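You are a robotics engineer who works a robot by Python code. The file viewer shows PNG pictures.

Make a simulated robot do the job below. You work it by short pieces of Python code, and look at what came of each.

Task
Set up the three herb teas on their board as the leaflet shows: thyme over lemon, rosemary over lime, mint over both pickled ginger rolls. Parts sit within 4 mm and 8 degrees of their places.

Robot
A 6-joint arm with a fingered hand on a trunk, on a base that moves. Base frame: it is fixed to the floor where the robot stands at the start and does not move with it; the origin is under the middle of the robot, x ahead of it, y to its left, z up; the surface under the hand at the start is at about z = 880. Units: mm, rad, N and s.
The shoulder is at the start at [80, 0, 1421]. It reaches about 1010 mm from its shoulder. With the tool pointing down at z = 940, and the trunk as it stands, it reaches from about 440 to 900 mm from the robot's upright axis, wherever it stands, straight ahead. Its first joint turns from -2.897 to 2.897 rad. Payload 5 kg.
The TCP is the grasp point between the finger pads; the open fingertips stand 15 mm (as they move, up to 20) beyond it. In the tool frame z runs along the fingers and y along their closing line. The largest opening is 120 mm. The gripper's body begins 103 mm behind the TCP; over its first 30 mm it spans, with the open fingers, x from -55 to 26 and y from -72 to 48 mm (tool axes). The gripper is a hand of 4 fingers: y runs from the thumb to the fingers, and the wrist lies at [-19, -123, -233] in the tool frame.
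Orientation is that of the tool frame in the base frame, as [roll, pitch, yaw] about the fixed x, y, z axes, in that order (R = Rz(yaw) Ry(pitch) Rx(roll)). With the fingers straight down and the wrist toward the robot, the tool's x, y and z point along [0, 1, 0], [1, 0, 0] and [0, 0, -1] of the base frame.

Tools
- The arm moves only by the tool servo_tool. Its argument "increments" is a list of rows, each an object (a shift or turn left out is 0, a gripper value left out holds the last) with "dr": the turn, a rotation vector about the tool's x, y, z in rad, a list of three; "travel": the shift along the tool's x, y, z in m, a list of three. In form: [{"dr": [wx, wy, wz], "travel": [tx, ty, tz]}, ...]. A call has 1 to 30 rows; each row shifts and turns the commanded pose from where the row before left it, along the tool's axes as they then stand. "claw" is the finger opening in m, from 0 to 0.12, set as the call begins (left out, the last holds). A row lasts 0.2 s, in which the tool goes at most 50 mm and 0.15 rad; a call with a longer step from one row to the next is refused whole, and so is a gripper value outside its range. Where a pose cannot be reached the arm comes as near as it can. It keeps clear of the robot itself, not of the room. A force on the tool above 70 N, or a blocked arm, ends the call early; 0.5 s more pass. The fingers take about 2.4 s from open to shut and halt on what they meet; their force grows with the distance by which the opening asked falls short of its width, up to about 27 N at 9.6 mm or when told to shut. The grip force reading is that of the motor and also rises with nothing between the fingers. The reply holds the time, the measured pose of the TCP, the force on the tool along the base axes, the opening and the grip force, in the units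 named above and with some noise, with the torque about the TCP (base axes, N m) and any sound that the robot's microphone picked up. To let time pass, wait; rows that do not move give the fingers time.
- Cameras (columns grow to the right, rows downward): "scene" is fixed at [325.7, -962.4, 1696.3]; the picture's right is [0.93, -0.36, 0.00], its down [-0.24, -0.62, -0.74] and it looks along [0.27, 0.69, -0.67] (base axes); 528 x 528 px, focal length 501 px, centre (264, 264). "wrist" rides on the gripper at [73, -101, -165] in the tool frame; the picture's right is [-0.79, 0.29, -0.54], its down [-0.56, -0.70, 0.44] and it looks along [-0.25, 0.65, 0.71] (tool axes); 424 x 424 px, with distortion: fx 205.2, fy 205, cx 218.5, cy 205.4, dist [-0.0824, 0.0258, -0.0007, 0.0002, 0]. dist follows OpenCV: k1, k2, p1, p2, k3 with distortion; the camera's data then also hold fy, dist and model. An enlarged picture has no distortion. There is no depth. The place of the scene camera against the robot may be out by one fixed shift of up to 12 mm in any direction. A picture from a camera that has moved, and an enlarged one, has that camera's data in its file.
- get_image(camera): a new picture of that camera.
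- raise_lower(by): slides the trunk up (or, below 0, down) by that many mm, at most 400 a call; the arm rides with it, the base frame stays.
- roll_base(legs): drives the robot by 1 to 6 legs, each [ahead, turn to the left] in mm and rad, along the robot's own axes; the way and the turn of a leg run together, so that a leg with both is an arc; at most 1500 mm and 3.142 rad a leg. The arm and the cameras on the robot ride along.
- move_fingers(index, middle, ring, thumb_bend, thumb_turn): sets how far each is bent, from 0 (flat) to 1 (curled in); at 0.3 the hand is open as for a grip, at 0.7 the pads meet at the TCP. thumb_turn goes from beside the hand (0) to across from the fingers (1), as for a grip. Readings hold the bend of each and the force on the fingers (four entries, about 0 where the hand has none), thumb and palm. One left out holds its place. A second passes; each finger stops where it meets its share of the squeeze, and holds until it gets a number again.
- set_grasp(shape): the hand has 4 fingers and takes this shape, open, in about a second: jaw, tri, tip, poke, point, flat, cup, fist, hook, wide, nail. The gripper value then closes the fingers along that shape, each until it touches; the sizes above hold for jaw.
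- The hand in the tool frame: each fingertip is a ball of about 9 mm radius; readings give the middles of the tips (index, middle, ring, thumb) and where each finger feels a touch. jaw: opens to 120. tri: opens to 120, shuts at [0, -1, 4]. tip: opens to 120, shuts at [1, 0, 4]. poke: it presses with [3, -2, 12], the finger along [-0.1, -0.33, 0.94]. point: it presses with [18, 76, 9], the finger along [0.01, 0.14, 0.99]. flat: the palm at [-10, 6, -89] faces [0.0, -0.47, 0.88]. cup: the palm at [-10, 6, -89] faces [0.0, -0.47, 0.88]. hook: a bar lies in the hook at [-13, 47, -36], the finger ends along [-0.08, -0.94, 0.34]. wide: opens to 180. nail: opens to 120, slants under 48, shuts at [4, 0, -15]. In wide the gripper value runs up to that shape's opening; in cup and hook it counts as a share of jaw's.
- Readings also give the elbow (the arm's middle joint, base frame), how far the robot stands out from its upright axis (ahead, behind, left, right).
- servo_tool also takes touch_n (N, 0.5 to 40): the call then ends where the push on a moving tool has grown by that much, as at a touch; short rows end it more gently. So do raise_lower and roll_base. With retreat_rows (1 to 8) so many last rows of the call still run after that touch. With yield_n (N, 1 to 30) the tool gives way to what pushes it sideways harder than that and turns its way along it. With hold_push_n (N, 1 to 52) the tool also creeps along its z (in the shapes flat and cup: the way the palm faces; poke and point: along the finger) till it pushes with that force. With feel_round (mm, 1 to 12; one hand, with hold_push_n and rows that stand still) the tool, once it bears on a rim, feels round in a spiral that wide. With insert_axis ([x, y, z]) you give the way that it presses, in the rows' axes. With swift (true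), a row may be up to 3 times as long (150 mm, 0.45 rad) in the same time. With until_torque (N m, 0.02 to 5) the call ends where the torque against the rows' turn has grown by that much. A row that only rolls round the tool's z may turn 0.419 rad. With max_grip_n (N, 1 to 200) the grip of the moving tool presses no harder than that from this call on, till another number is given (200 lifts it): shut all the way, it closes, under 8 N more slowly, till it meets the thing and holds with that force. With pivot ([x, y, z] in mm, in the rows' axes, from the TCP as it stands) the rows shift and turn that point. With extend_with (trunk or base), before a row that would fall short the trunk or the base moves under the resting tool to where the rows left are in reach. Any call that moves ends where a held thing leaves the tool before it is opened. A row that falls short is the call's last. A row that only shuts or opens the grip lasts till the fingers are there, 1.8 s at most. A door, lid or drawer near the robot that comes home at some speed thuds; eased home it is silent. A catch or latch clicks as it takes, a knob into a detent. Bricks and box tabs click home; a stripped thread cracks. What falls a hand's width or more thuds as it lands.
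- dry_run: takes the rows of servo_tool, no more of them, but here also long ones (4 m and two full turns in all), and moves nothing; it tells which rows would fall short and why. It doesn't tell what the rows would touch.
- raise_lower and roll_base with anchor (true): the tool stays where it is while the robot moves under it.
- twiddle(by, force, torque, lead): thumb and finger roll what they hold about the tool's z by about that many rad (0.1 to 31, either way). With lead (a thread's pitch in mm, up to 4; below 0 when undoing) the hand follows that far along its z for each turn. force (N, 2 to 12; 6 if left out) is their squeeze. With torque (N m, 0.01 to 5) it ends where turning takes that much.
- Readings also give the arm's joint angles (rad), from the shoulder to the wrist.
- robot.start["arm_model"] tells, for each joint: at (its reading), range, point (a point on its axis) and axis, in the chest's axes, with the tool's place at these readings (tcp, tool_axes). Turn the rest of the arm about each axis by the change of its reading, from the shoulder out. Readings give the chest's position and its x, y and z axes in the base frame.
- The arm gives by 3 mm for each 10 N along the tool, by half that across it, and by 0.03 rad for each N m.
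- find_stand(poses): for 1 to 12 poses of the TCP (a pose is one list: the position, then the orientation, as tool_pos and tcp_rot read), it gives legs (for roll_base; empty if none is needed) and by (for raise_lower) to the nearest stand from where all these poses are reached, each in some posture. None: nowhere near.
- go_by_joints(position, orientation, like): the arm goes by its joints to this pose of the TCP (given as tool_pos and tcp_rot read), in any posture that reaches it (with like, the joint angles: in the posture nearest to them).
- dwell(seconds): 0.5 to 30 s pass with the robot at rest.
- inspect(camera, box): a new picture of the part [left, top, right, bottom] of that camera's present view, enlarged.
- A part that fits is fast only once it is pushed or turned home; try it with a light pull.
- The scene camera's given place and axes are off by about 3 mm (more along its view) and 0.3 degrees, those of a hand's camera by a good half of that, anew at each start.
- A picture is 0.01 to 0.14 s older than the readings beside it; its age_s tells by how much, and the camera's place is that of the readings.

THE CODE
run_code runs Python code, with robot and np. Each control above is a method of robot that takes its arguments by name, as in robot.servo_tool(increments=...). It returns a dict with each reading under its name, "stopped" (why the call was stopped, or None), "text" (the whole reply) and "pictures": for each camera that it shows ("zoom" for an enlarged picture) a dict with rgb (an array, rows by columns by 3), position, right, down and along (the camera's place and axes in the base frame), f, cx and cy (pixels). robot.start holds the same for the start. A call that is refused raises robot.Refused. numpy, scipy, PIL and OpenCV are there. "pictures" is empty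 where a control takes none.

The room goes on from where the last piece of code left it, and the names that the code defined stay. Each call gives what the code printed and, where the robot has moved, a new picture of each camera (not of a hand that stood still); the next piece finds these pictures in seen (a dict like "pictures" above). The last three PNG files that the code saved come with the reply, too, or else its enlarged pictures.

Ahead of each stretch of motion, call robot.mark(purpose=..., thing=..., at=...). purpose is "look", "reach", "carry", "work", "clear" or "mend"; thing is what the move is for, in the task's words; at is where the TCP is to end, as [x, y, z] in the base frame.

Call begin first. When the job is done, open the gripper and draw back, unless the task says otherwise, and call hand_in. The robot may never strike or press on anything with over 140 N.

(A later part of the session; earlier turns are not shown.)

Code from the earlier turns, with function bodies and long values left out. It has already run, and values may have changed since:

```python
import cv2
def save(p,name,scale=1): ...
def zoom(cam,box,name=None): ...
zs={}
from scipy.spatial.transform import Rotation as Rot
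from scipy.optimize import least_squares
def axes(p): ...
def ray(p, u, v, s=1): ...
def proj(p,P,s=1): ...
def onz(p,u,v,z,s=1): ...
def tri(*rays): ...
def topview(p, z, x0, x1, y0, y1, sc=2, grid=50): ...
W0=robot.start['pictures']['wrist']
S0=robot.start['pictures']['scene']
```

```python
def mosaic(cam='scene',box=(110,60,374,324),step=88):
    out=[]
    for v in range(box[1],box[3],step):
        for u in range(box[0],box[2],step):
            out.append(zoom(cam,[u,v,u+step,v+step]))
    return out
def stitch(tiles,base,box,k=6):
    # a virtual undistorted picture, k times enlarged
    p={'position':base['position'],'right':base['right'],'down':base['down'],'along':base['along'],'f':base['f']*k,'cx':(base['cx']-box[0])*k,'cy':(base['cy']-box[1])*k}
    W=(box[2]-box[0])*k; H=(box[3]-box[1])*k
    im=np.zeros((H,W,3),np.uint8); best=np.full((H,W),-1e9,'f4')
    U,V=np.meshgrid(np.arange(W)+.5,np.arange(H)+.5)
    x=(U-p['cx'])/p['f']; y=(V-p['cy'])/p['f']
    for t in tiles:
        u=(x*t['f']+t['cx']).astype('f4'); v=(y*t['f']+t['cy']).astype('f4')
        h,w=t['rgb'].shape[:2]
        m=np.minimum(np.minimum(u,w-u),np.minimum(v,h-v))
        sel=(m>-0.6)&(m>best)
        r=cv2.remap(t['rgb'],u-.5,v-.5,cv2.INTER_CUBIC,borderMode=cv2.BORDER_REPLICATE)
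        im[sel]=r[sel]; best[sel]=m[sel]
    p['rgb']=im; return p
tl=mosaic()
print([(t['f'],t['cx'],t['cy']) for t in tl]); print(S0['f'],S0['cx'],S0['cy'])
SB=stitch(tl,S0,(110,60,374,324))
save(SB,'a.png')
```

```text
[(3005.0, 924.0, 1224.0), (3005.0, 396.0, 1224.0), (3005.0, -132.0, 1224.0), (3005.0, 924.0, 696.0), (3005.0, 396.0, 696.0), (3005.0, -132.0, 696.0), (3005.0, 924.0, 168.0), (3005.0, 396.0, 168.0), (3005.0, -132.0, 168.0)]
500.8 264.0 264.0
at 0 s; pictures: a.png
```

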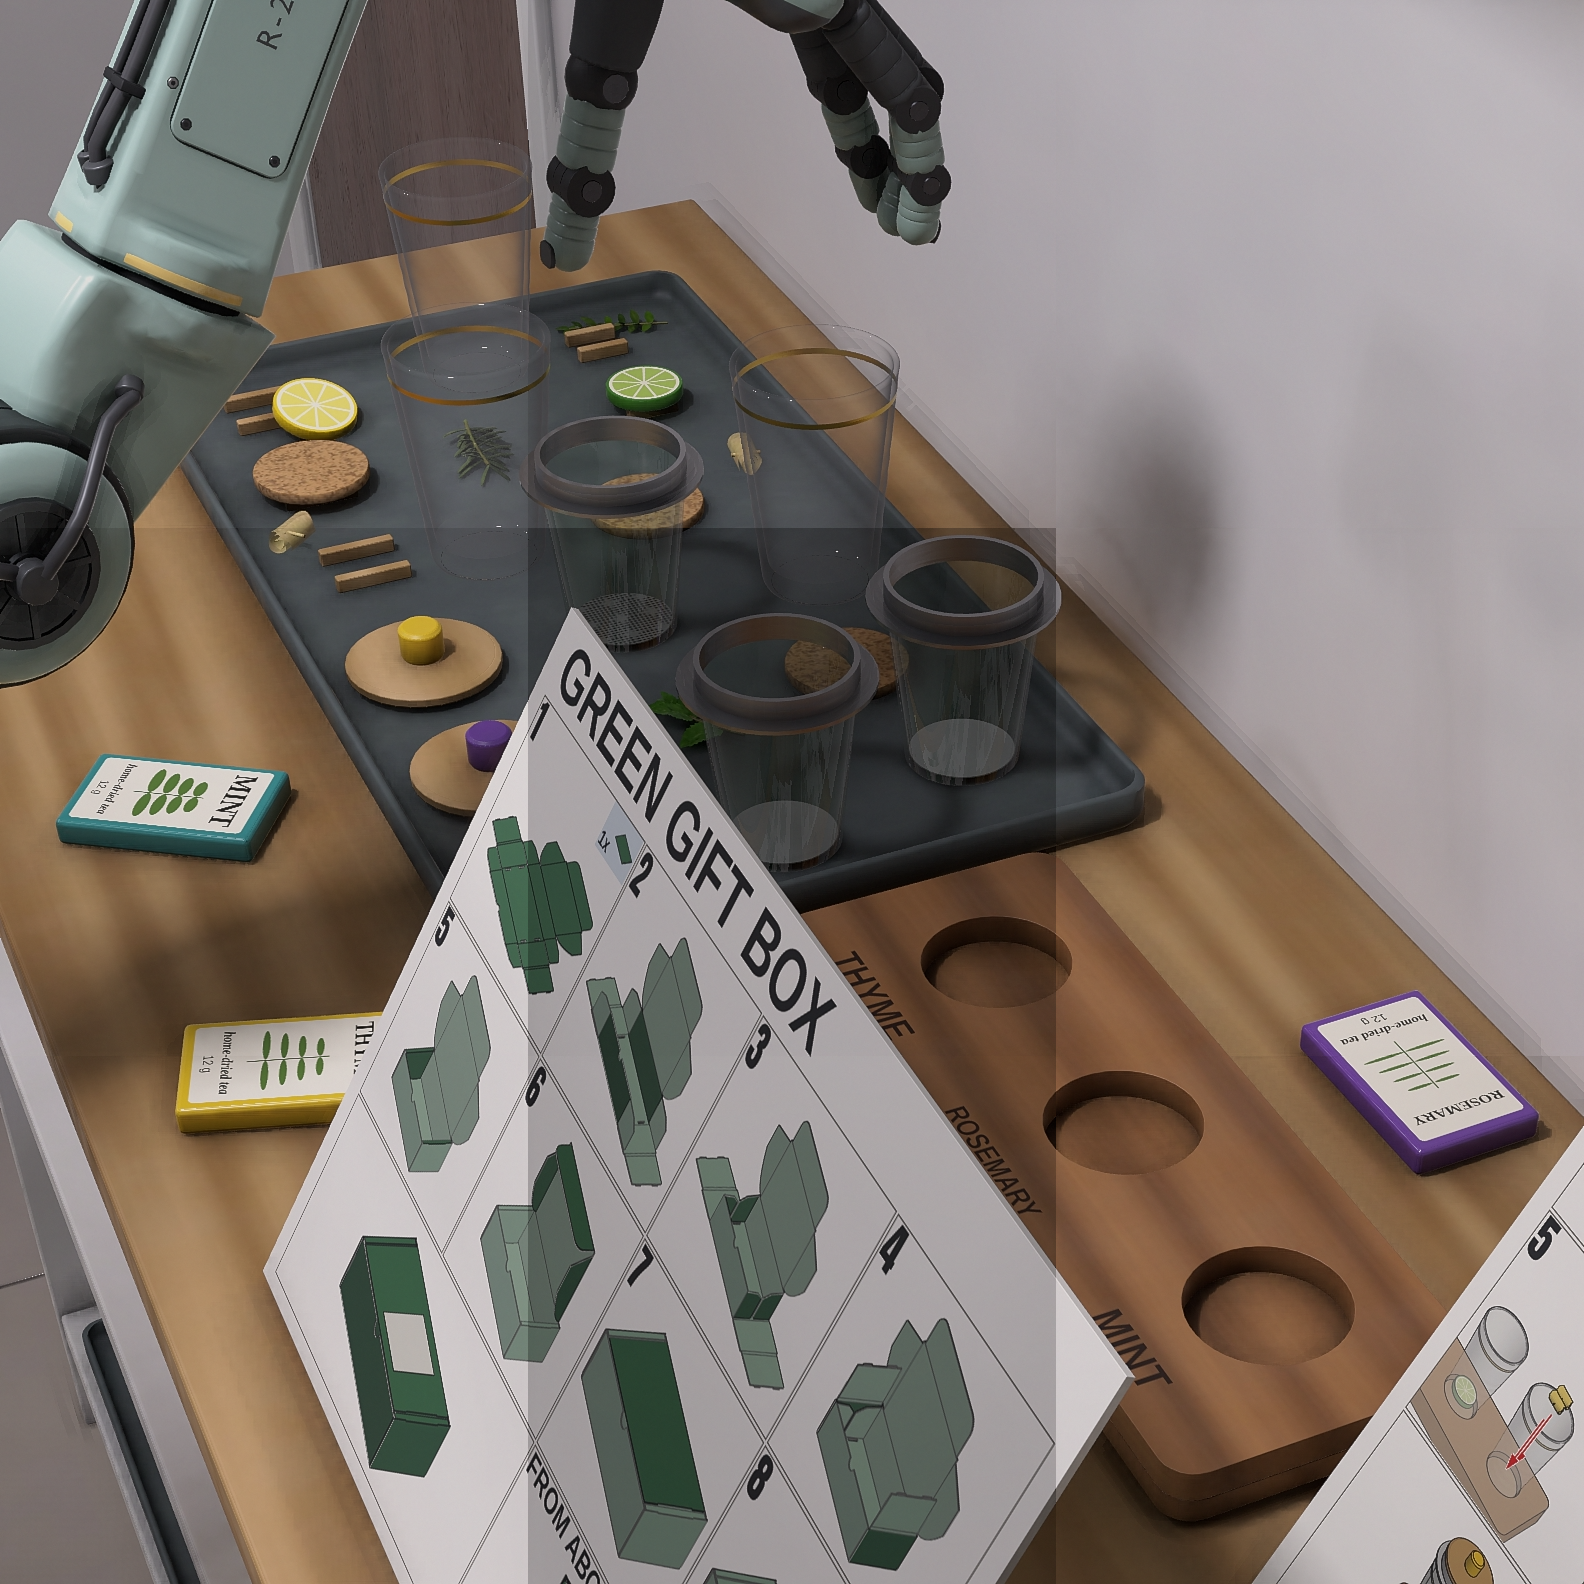

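```python
def wtiles(box,step=72):
    out=[]
    for v in range(box[1],box[3],step-6):
        for u in range(box[0],box[2],step-6):
            u0=min(u,424-step); v0=min(v,424-step)
            out.append(zoom('wrist',[u0,v0,u0+step,v0+step]))
    return out
def look_at(tiles,center,size_mm,px=1000,up=(1,0,0)):
    # virtual pinhole camera at the tiles' place, aimed at a 3D point
    t0=tiles[0]; o=np.array(t0['position'],float); a=np.array(center,float)-o; D=np.linalg.norm(a); a/=D
    r=np.cross(a,up); r/=np.linalg.norm(r); d=np.cross(a,r)
    p={'position':o,'right':r,'down':d,'along':a,'f':px*D/size_mm,'cx':px/2,'cy':px/2}
    U,V=np.meshgrid(np.arange(px)+.5,np.arange(px)+.5)
    dirs=((U-p['cx'])/p['f'])[...,None]*r+((V-p['cy'])/p['f'])[...,None]*d+a
    P=o+dirs.reshape(-1,3)*100
    im=np.zeros((px,px,3),np.uint8); best=np.full((px,px),-1e9)
    for t in tiles:
        uv=proj(t,P); u=uv[:,0].reshape(px,px).astype('f4'); v=uv[:,1].reshape(px,px).astype('f4')
        front=((P-t['position'])@axes(t)[2]>0).reshape(px,px)
        h,w=t['rgb'].shape[:2]
        m=np.minimum(np.minimum(u,w-u),np.minimum(v,h-v))
        sc=m+(t['f']>300)*1000
        sel=(m>0)&(sc>best)&front
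        rr=cv2.remap(t['rgb'],u-.5,v-.5,cv2.INTER_CUBIC,borderMode=cv2.BORDER_REPLICATE)
        im[sel]=rr[sel]; best[sel]=sc[sel]
    p['rgb']=im; return p
wt0=wtiles((0,130,424,424))
print(len(wt0),[round(t['f']) for t in wt0])
WA=look_at(wt0,(690,280,900),480,1400); save(WA,'a.png')
WB=look_at(wt0,(700,-150,900),520,1400); save(WB,'b.png')
```

```text
35 [1067, 1107, 1174, 1189, 1146, 1081, 1070, 1066, 1111, 1177, 1193, 1149, 1082, 1069, 1073, 1084, 1124, 1138, 1110, 1068, 1069, 1103, 1069, 1064, 1073, 1061, 1086, 1097, 1119, 1079, 1060, 1065, 1067, 1095, 1108]
at 0 s; pictures: a.png, b.png
```

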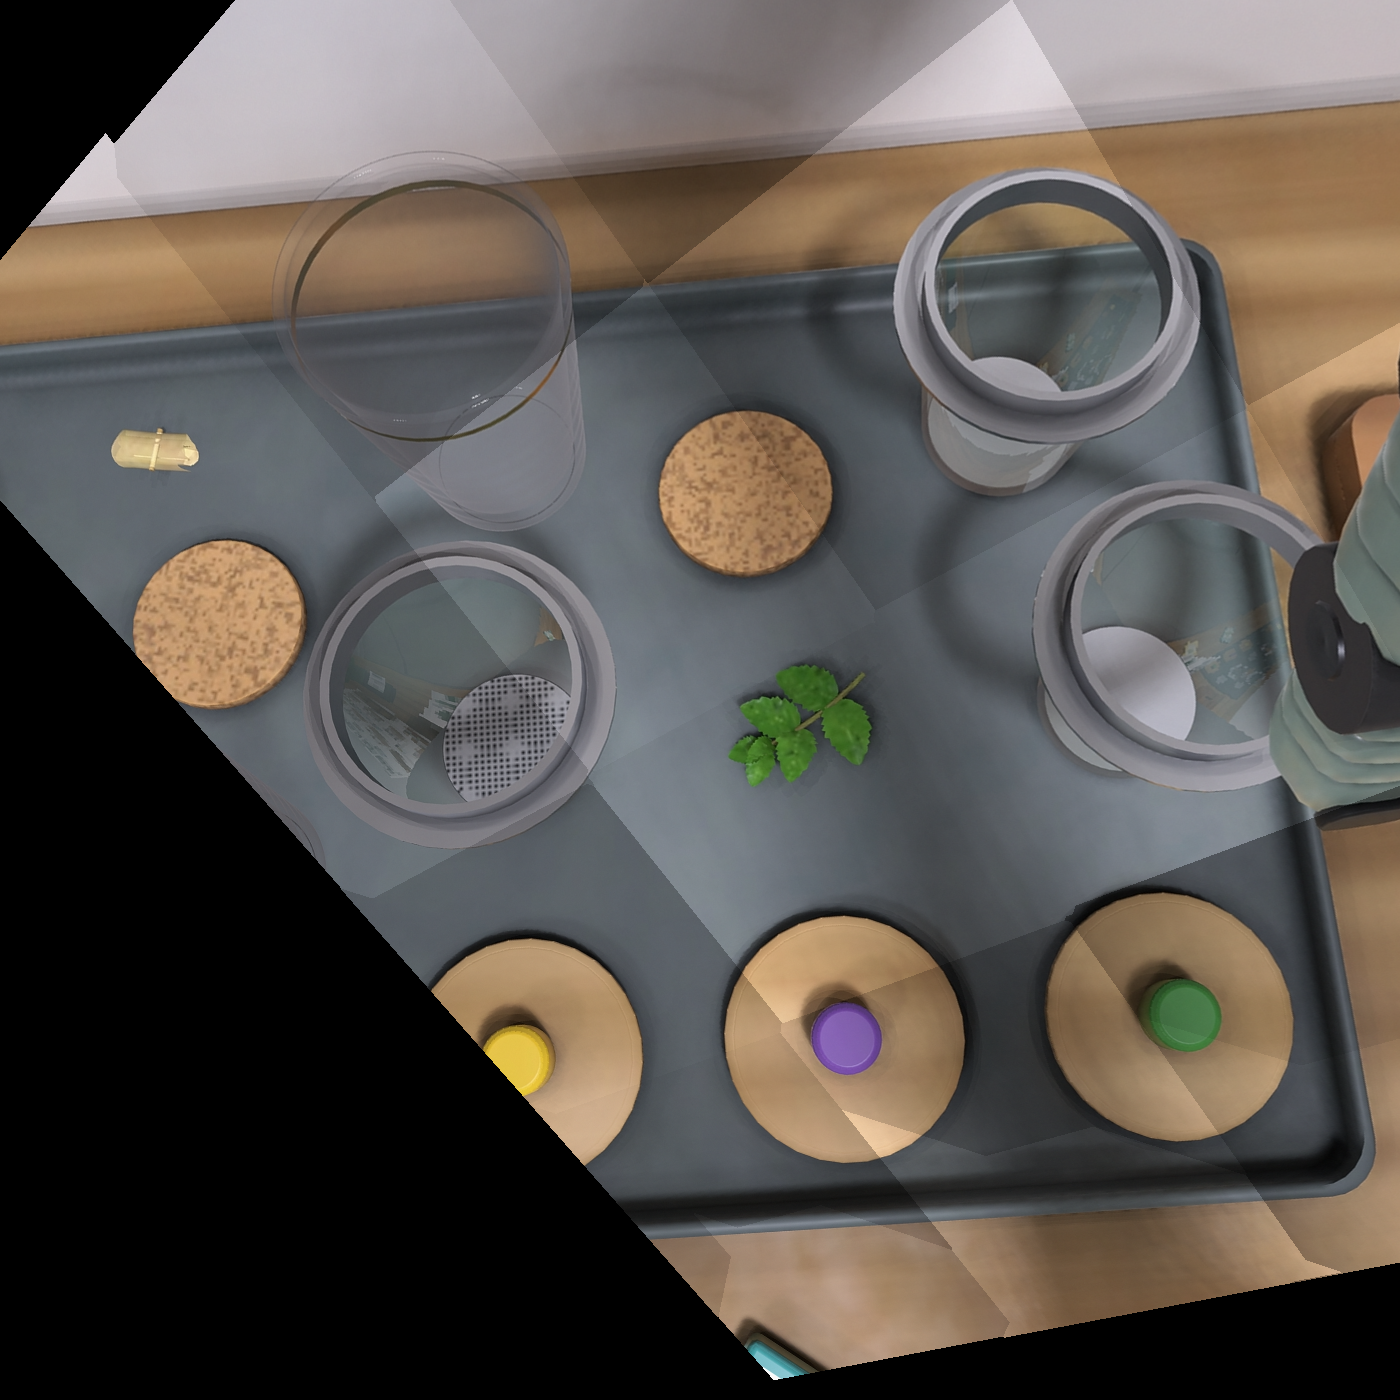

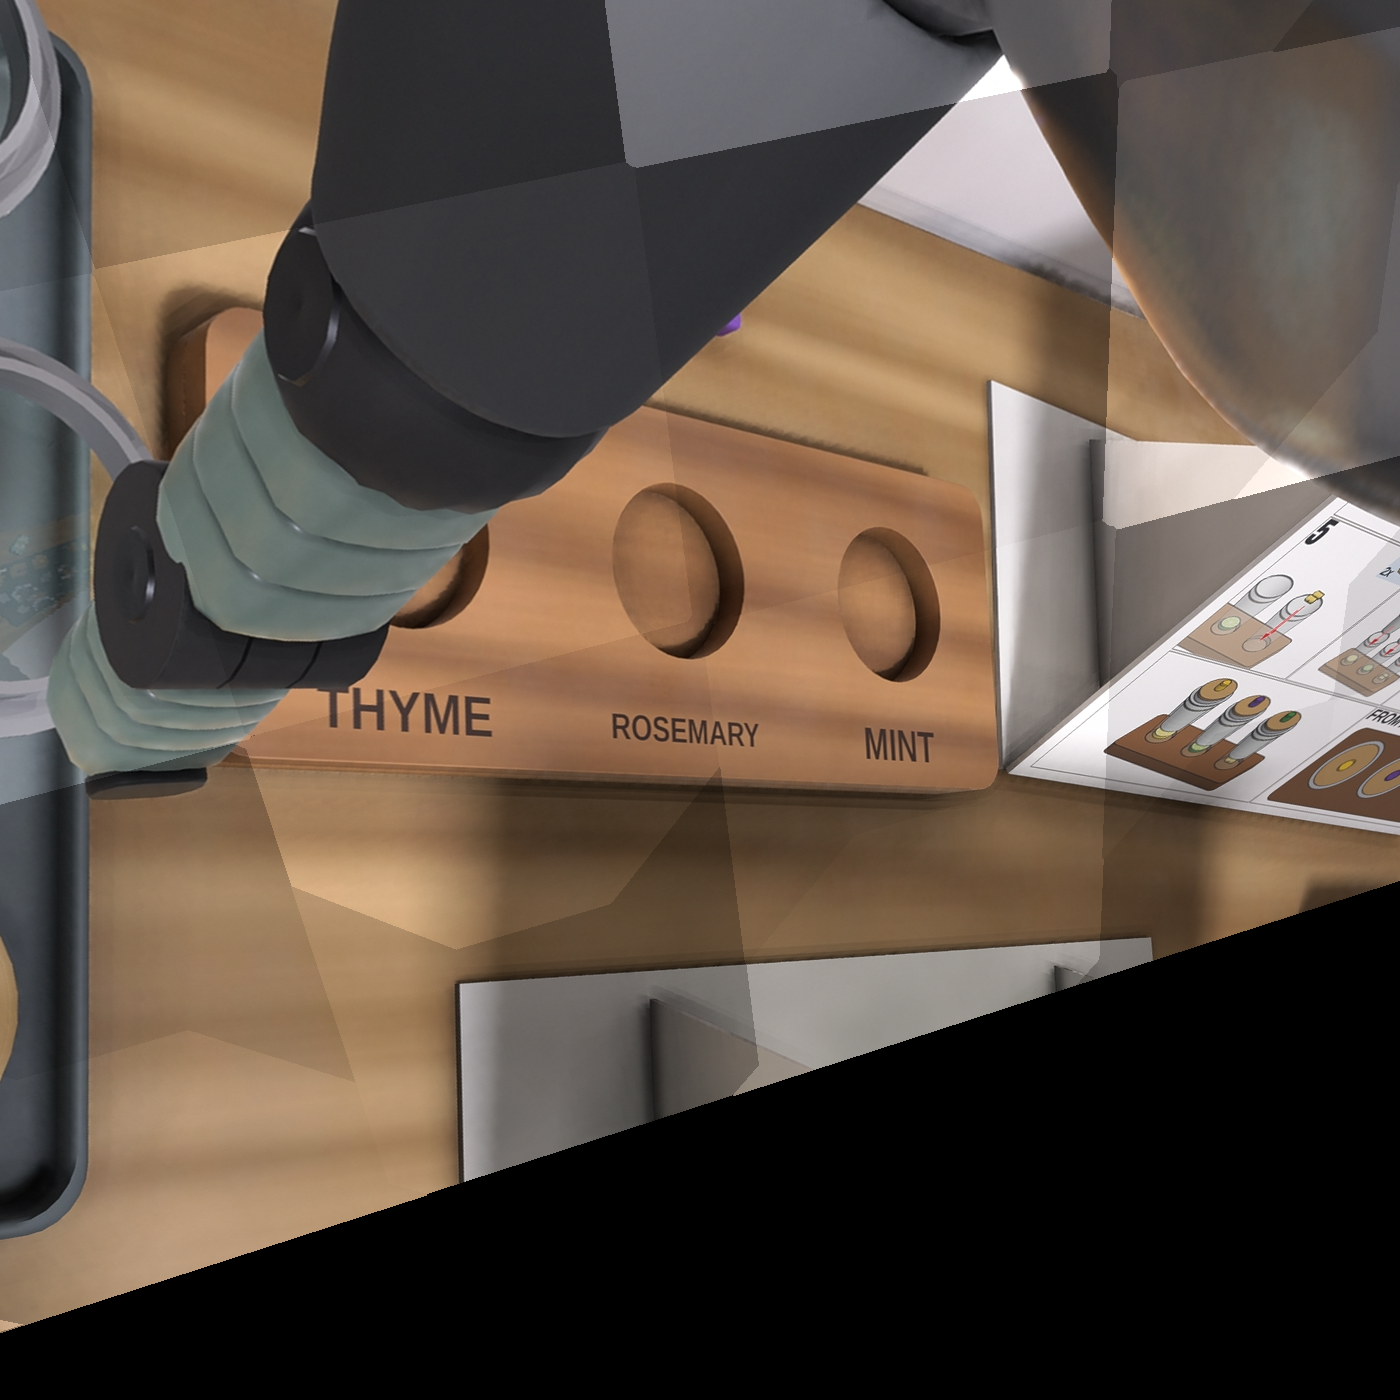

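```python
TH=np.linspace(0,2*np.pi,180,endpoint=False)
def circ(c,r,th=TH): return np.c_[c[0]+r*np.cos(th),c[1]+r*np.sin(th),np.full(len(th),c[2])]
def corr(p,dp,dr):
    q=dict(p); R=Rot.from_rotvec(dr).as_matrix()
    q['position']=np.array(p['position'])+dp
    A=axes(p); q['right']=R@A[0]; q['down']=R@A[1]; q['along']=R@A[2]; return q
def bbox(p,c,r):
    uv=proj(p,circ(c,r)); return np.array([uv[:,0].min(),uv[:,0].max(),uv[:,1].min(),uv[:,1].max()])
def fit_bbox(p,bb,z):
    bb=np.array(bb,float); ok=~np.isnan(bb)
    c=onz(p,np.nanmean(bb[:2]),np.nanmean(bb[2:]),z)
    s=least_squares(lambda x:(bbox(p,[x[0],x[1],z],x[2])-bb)[ok],[c[0],c[1],30]); return s.x
from scipy.ndimage import map_coordinates,gaussian_filter
def snap(p,c,r,rng=4,sign=0,th=None,ch=None):
    th=TH if th is None else th
    uv=proj(p,circ(c,r,th)); n=proj(p,circ(c,r+1,th))-uv
    t=proj(p,circ(c,r,th+0.01))-uv; t/=np.linalg.norm(t,axis=1)[:,None]
    nn=np.c_[t[:,1],-t[:,0]]; nn*=np.sign((nn*n).sum(1))[:,None]
    s=np.arange(-rng-1,rng+1.01,0.25)
    im=p['rgb'].astype('f4')
    if ch is not None: im=(im@np.array(ch,'f4'))[...,None]
    prof=0
    for a in (-1.5,0,1.5):
        pts=uv[:,None,:]+s[None,:,None]*nn[:,None,:]+a*t[:,None,:]
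        prof=prof+np.stack([map_coordinates(im[...,k],[pts[...,1]-.5,pts[...,0]-.5],order=1) for k in range(im.shape[2])],-1)/3
    from scipy.ndimage import gaussian_filter1d
    g=gaussian_filter1d(prof,3,axis=1,order=1)*4
    g=np.linalg.norm(g,axis=2) if sign==0 else sign*g.sum(2)
    g[:,:4]=-1; g[:,-4:]=-1
    i=g.argmax(1); st=g[np.arange(len(i)),i]
    ok=(i>4)&(i<len(s)-5)
    return (uv+s[i][:,None]*nn)[ok],st[ok]
def cres(p,c,r,pts):
    # approx. pixel distance of points from the projected circle
    A=axes(p); d=np.c_[(pts[:,0]-p['cx'])/p['f'],(pts[:,1]-p['cy'])/p['f'],np.ones(len(pts))]@A
    o=np.array(p['position']); X=o+d*((c[2]-o[2])/d[:,2])[:,None]
    th=np.arctan2(X[:,1]-c[1],X[:,0]-c[0])
    uv=proj(p,circ(c,r,th)); t=proj(p,circ(c,r,th+0.01))-uv; t/=np.linalg.norm(t,axis=1)[:,None]
    e=pts-uv; return e[:,0]*t[:,1]-e[:,1]*t[:,0]
def refine(p,x,z,rng=4,it=2,minst=2,**kw):
    x=np.array(x,float)
    for k in range(it):
        pts,st=snap(p,[x[0],x[1],z],x[2],rng if k==0 else 2.5,**kw); pts=pts[st>minst]
        s=least_squares(lambda x:cres(p,[x[0],x[1],z],x[2],pts),x,loss='cauchy',f_scale=0.5); x=s.x
    e=cres(p,[x[0],x[1],z],x[2],pts); good=np.abs(e)<1.2
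    return x,pts[good],(int(good.sum()),round(float(e[good].std()),2))
def draw(p,items,name,crop=None,k=1):
    im=p['rgb'].copy()
    if k!=1: im=cv2.resize(im,None,fx=k,fy=k,interpolation=cv2.INTER_CUBIC)
    for c,r in items:
        uv=proj(p,circ(c,r,TH[::3]))*k if r>0 else proj(p,c)*k
        for u,v in uv: cv2.circle(im,(int(u),int(v)),1 if r>0 else 3,(255,0,0),-1)
    if crop: im=im[crop[1]*k:crop[3]*k,crop[0]*k:crop[2]*k]
    save(im,name)
N=np.nan
OB={('S','r1'):([921,1072,916,1008],915),('S','r2'):([1043,1204,1071,1174],915),('S','r3'):([1182,1355,1246,1364],915),
('S','iA'):([534,687,416,489],990),('S','iB'):([692,861,614,701],990),('S','iC'):([882,1046,535,617],990),
('S','ly'):([346,503,618,700],900),('S','c2'):([591,704,473,530],902),('S','c3'):([785,909,628,692],902),
('WA','iA'):([318,582,556,815],990),('WA','iC'):([925,1172,169,401],990),('WA','iB'):([1071,1345,493,757],990),('WA','c3'):([659,832,411,572],902),('WA','c2'):([134,304,540,706],902),
('WA','lp'):([725,964,916,1162],900),('WA','lg'):([1047,1293,893,1140],900),('WA','ly'):([405,642,938,1180],900),('S','lp'):([410,575,720,810],900),
('WB','r2'):([612,744,483,659],915),('WB','r3'):([838,940,527,682],915)}
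P={'S':SB,'WA':WA,'WB':WB}; EP={}; it={'S':[],'WA':[],'WB':[]}
for (k,n),(bb,z) in OB.items():
    x0=fit_bbox(P[k],bb,z); x,pts,q=refine(P[k],x0,z,3); EP[k,n]=pts; it[k].append(([x[0],x[1],z],x[2]))
    print(k,n,x0,x,q)
draw(SB,it['S'],'a.png'); draw(WA,it['WA'],'b.png')
```

```text
S r1 [727.9  -6.2  32.6] [727.8  -6.3  32.6] (180, 0.17)
S r2 [ 735.4 -123.9   32.4] [ 735.3 -124.1   32.6] (180, 0.18)
S r3 [ 743.  -241.4   32.5] [ 742.7 -241.9   32.6] (175, 0.18)
S iA [668.4 354.4  37.5] [668.3 355.1  37.2] (154, 0.15)
S iB [682.5 144.9  37.3] [682.5 145.   37.2] (180, 0.12)
S iC [786.5 181.1  37.8] [786.3 181.1  37.2] (161, 0.13)
S ly [563.  347.9  39. ] [562.4 347.8  38.9] (171, 0.21)
S c2 [713.7 457.9  30.6] [712.6 458.1  30.8] (122, 0.35)
S c3 [758.8 267.6  30.8] [758.7 267.2  30.8] (133, 0.26)
WA iA [674.8 344.3  36.7] [674.9 344.   36.5] (167, 0.21)
WA iC [791.6 174.5  36.1] [791.3 174.6  35.3] (95, 0.54)
WA iB [688.8 138.3  36.5] [689.  137.8  36.6] (131, 0.24)
WA c3 [765.5 263.9  30.5] [765.6 263.9  30.4] (174, 0.35)
WA c2 [720.1 450.2  30.6] [720.1 450.8  30.3] (152, 0.34)
WA lp [578.4 233.7  38.2] [578.2 233.6  38.3] (180, 0.2)
WA lg [585.5 130.3  38.3] [585.2 130.3  38.4] (168, 0.31)
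WA ly [571.9 337.5  38.3] [571.2 336.9  38.3] (103, 0.22)
S lp [569.9 242.9  39. ] [569.7 242.8  39.1] (97, 0.22)
WB r2 [ 742.2 -126.3   32.1] [ 742.2 -126.3   32.2] (180, 0.19)
WB r3 [ 749.7 -242.8   32.1] [ 749.6 -242.8   32.2] (178, 0.17)
at 0 s; pictures: a.png, b.png
```

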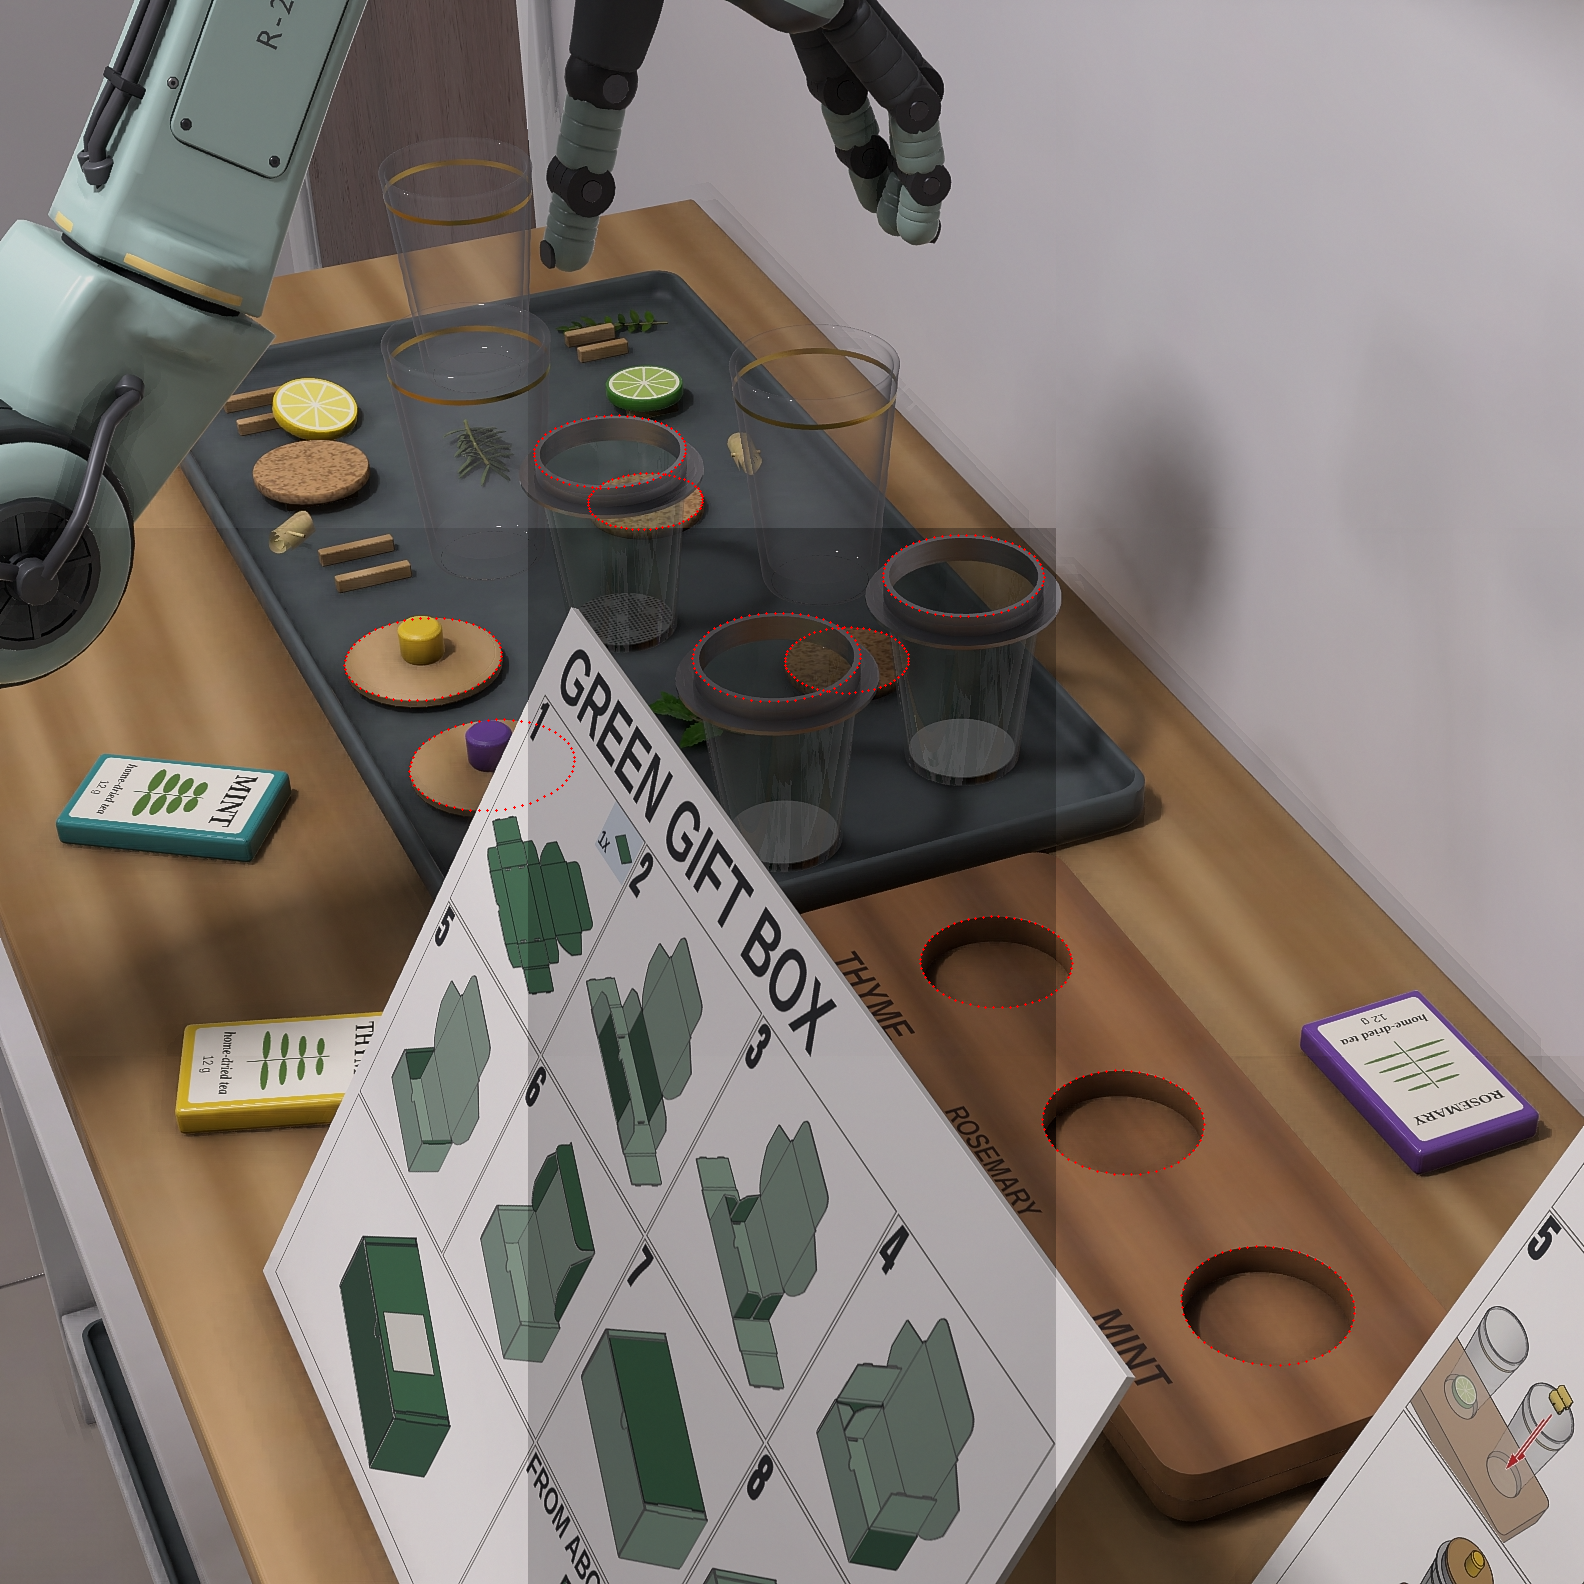

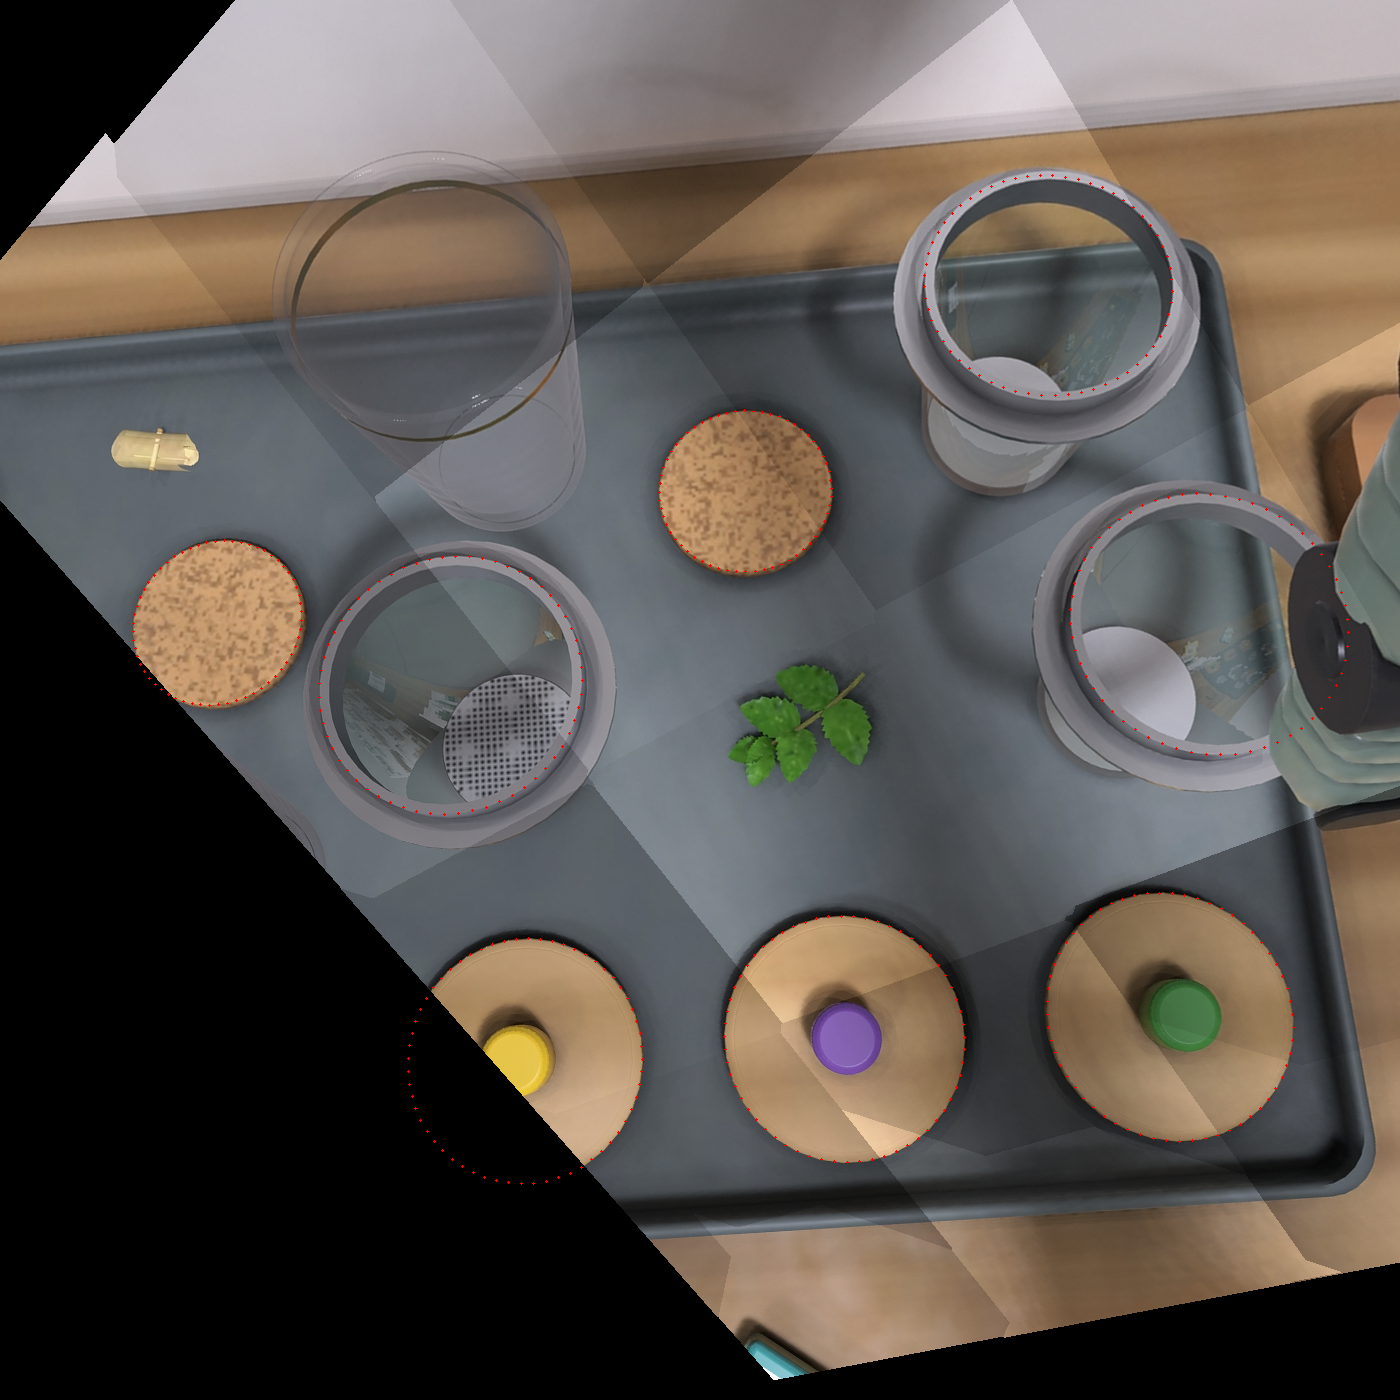

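```python
def Rm(rpy): return Rot.from_euler('xyz',rpy).as_matrix()
st=robot.start
R0=Rm(st['tcp_rot']); p0=np.array(st['tool_pos'])
tips0=[p0+R0@np.array(t) for t in st['fingertips']]
names=sorted({n for k,n in EP if (k,n)!=('WA','iC')}); cls={'r':0,'i':1,'l':2,'c':3}
init={n:fit_bbox(P[k],bb,z) for (k,n),(bb,z) in OB.items()}
def unpack(x):
    cs={'S':(x[0:3],x[3:6]),'W':(x[6:9],x[9:12])}
    Z=x[12:16]; Rr=x[16:20]; xy=x[20:].reshape(-1,2)
    return cs,Z,Rr,xy
def res(x):
    cs,Z,Rr,xy=unpack(x); out=[]
    Q={k:corr(P[k],*cs[k[0]]) for k in P}
    for (k,n),pts in EP.items():
        if (k,n)==('WA','iC'): continue
        i=names.index(n); j=cls[n[0]]
        out.append(cres(Q[k],[*xy[i],Z[j]],Rr[j],pts[::3])/1.0)
    out.append((proj(Q['S'],tips0[3])[0]-[567.5,248])/3); out.append((proj(Q['S'],tips0[2])[0]-[918,222])/3)
    out+= [x[0:3]/7,x[3:6]/0.004,x[6:9]/1.5,x[9:12]/0.0025]
    return np.concatenate(out)
x0=np.r_[np.zeros(12),915,990,900,902,32.4,37,38.5,30.5,np.array([init[n][:2] for n in names]).ravel()]
s=least_squares(res,x0,x_scale=np.r_[[1]*3,[.001]*3,[1]*3,[.001]*3,[1]*(len(x0)-12)])
cs,Z,Rr,xy=unpack(s.x)
print('S',cs['S'][0],cs['S'][1]*1000,'W',cs['W'][0],cs['W'][1]*1000); print(Z,Rr); print(dict(zip(names,xy.round(1).tolist())))
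print(np.std(s.fun), s.fun[-16:])
C=np.linalg.inv(s.jac.T@s.jac); print(np.sqrt(np.diag(C))[[0,1,2,12,13,14,15,20,21]])
SC=cs['S']
Sb=corr(SB,*SC); S0c=corr(S0,*SC)
print(proj(Sb,np.array(tips0)))
```

```text
S [ 5.8  1.9 -7.4] [-0.9 -1.3 -0.9] W [-1.1  0.5  1. ] [ 2.   3.1 -0.6]
[911.7 987.3 897.8 895.9] [32.4 36.9 38.6 30.8]
{'c2': [719.9, 455.3], 'c3': [765.8, 265.2], 'iA': [673.6, 346.1], 'iB': [687.7, 137.9], 'iC': [790.7, 173.8], 'lg': [582.7, 130.8], 'lp': [575.7, 234.8], 'ly': [568.6, 338.9], 'r1': [733.3, -10.9], 'r2': [740.6, -127.8], 'r3': [747.9, -244.9]}
0.24068151784980282 [-0.1 -0.7 -0.4  0.3  0.8  0.3 -1.1 -0.2 -0.3 -0.2 -0.7  0.4  0.7  0.8  1.2 -0.3]
[2.8 4.9 2.4 1.7 1.4 1.7 1.8 1.1 2. ]
[[875.6 193.1]
 [898.8 216. ]
 [916.8 222.9]
 [567.1 246. ]]
at 0 s; pictures: none, as the robot has not moved
```

```python
def crop(p,box,k=3):
    q=dict(p); q['rgb']=cv2.resize(p['rgb'][box[1]:box[3],box[0]:box[2]],None,fx=k,fy=k,interpolation=cv2.INTER_CUBIC)
    q['f']=p['f']*k; q['cx']=(p['cx']-box[0])*k; q['cy']=(p['cy']-box[1])*k; return q
A=crop(Sb,(200,340,460,620),4); save(A,'a.png')
B=crop(Sb,(540,280,800,500),4); save(B,'b.png')
Cc=crop(Sb,(360,120,580,620),3); save(Cc,'c.png')
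for nm,uv in {'bl':(154,271.5),'br':(219.5,416),'hb_l':(318.5,323),'hb_r':(438,515),'counter front a':(110,217),'cf b':(150,323),'cf c':(230,528),'wall a':(225,93),'wall b':(372,245)}.items():
    print(nm,onz(S0c,*uv,880))
```

```text
bl [403.3 -54.6 880. ]
br [ 433.7 -476.9  880. ]
hb_l [ 697.2 -340.7  880. ]
hb_r [ 698.6 -763.   880. ]
counter front a [337.8 201.6 880. ]
cf b [ 361.7 -211.6  880. ]
cf c [ 391.7 -664.9  880. ]
wall a [873.  856.6 880. ]
wall b [ 936.4 -154.5  880. ]
at 0 s; pictures: a.png, b.png, c.png
```

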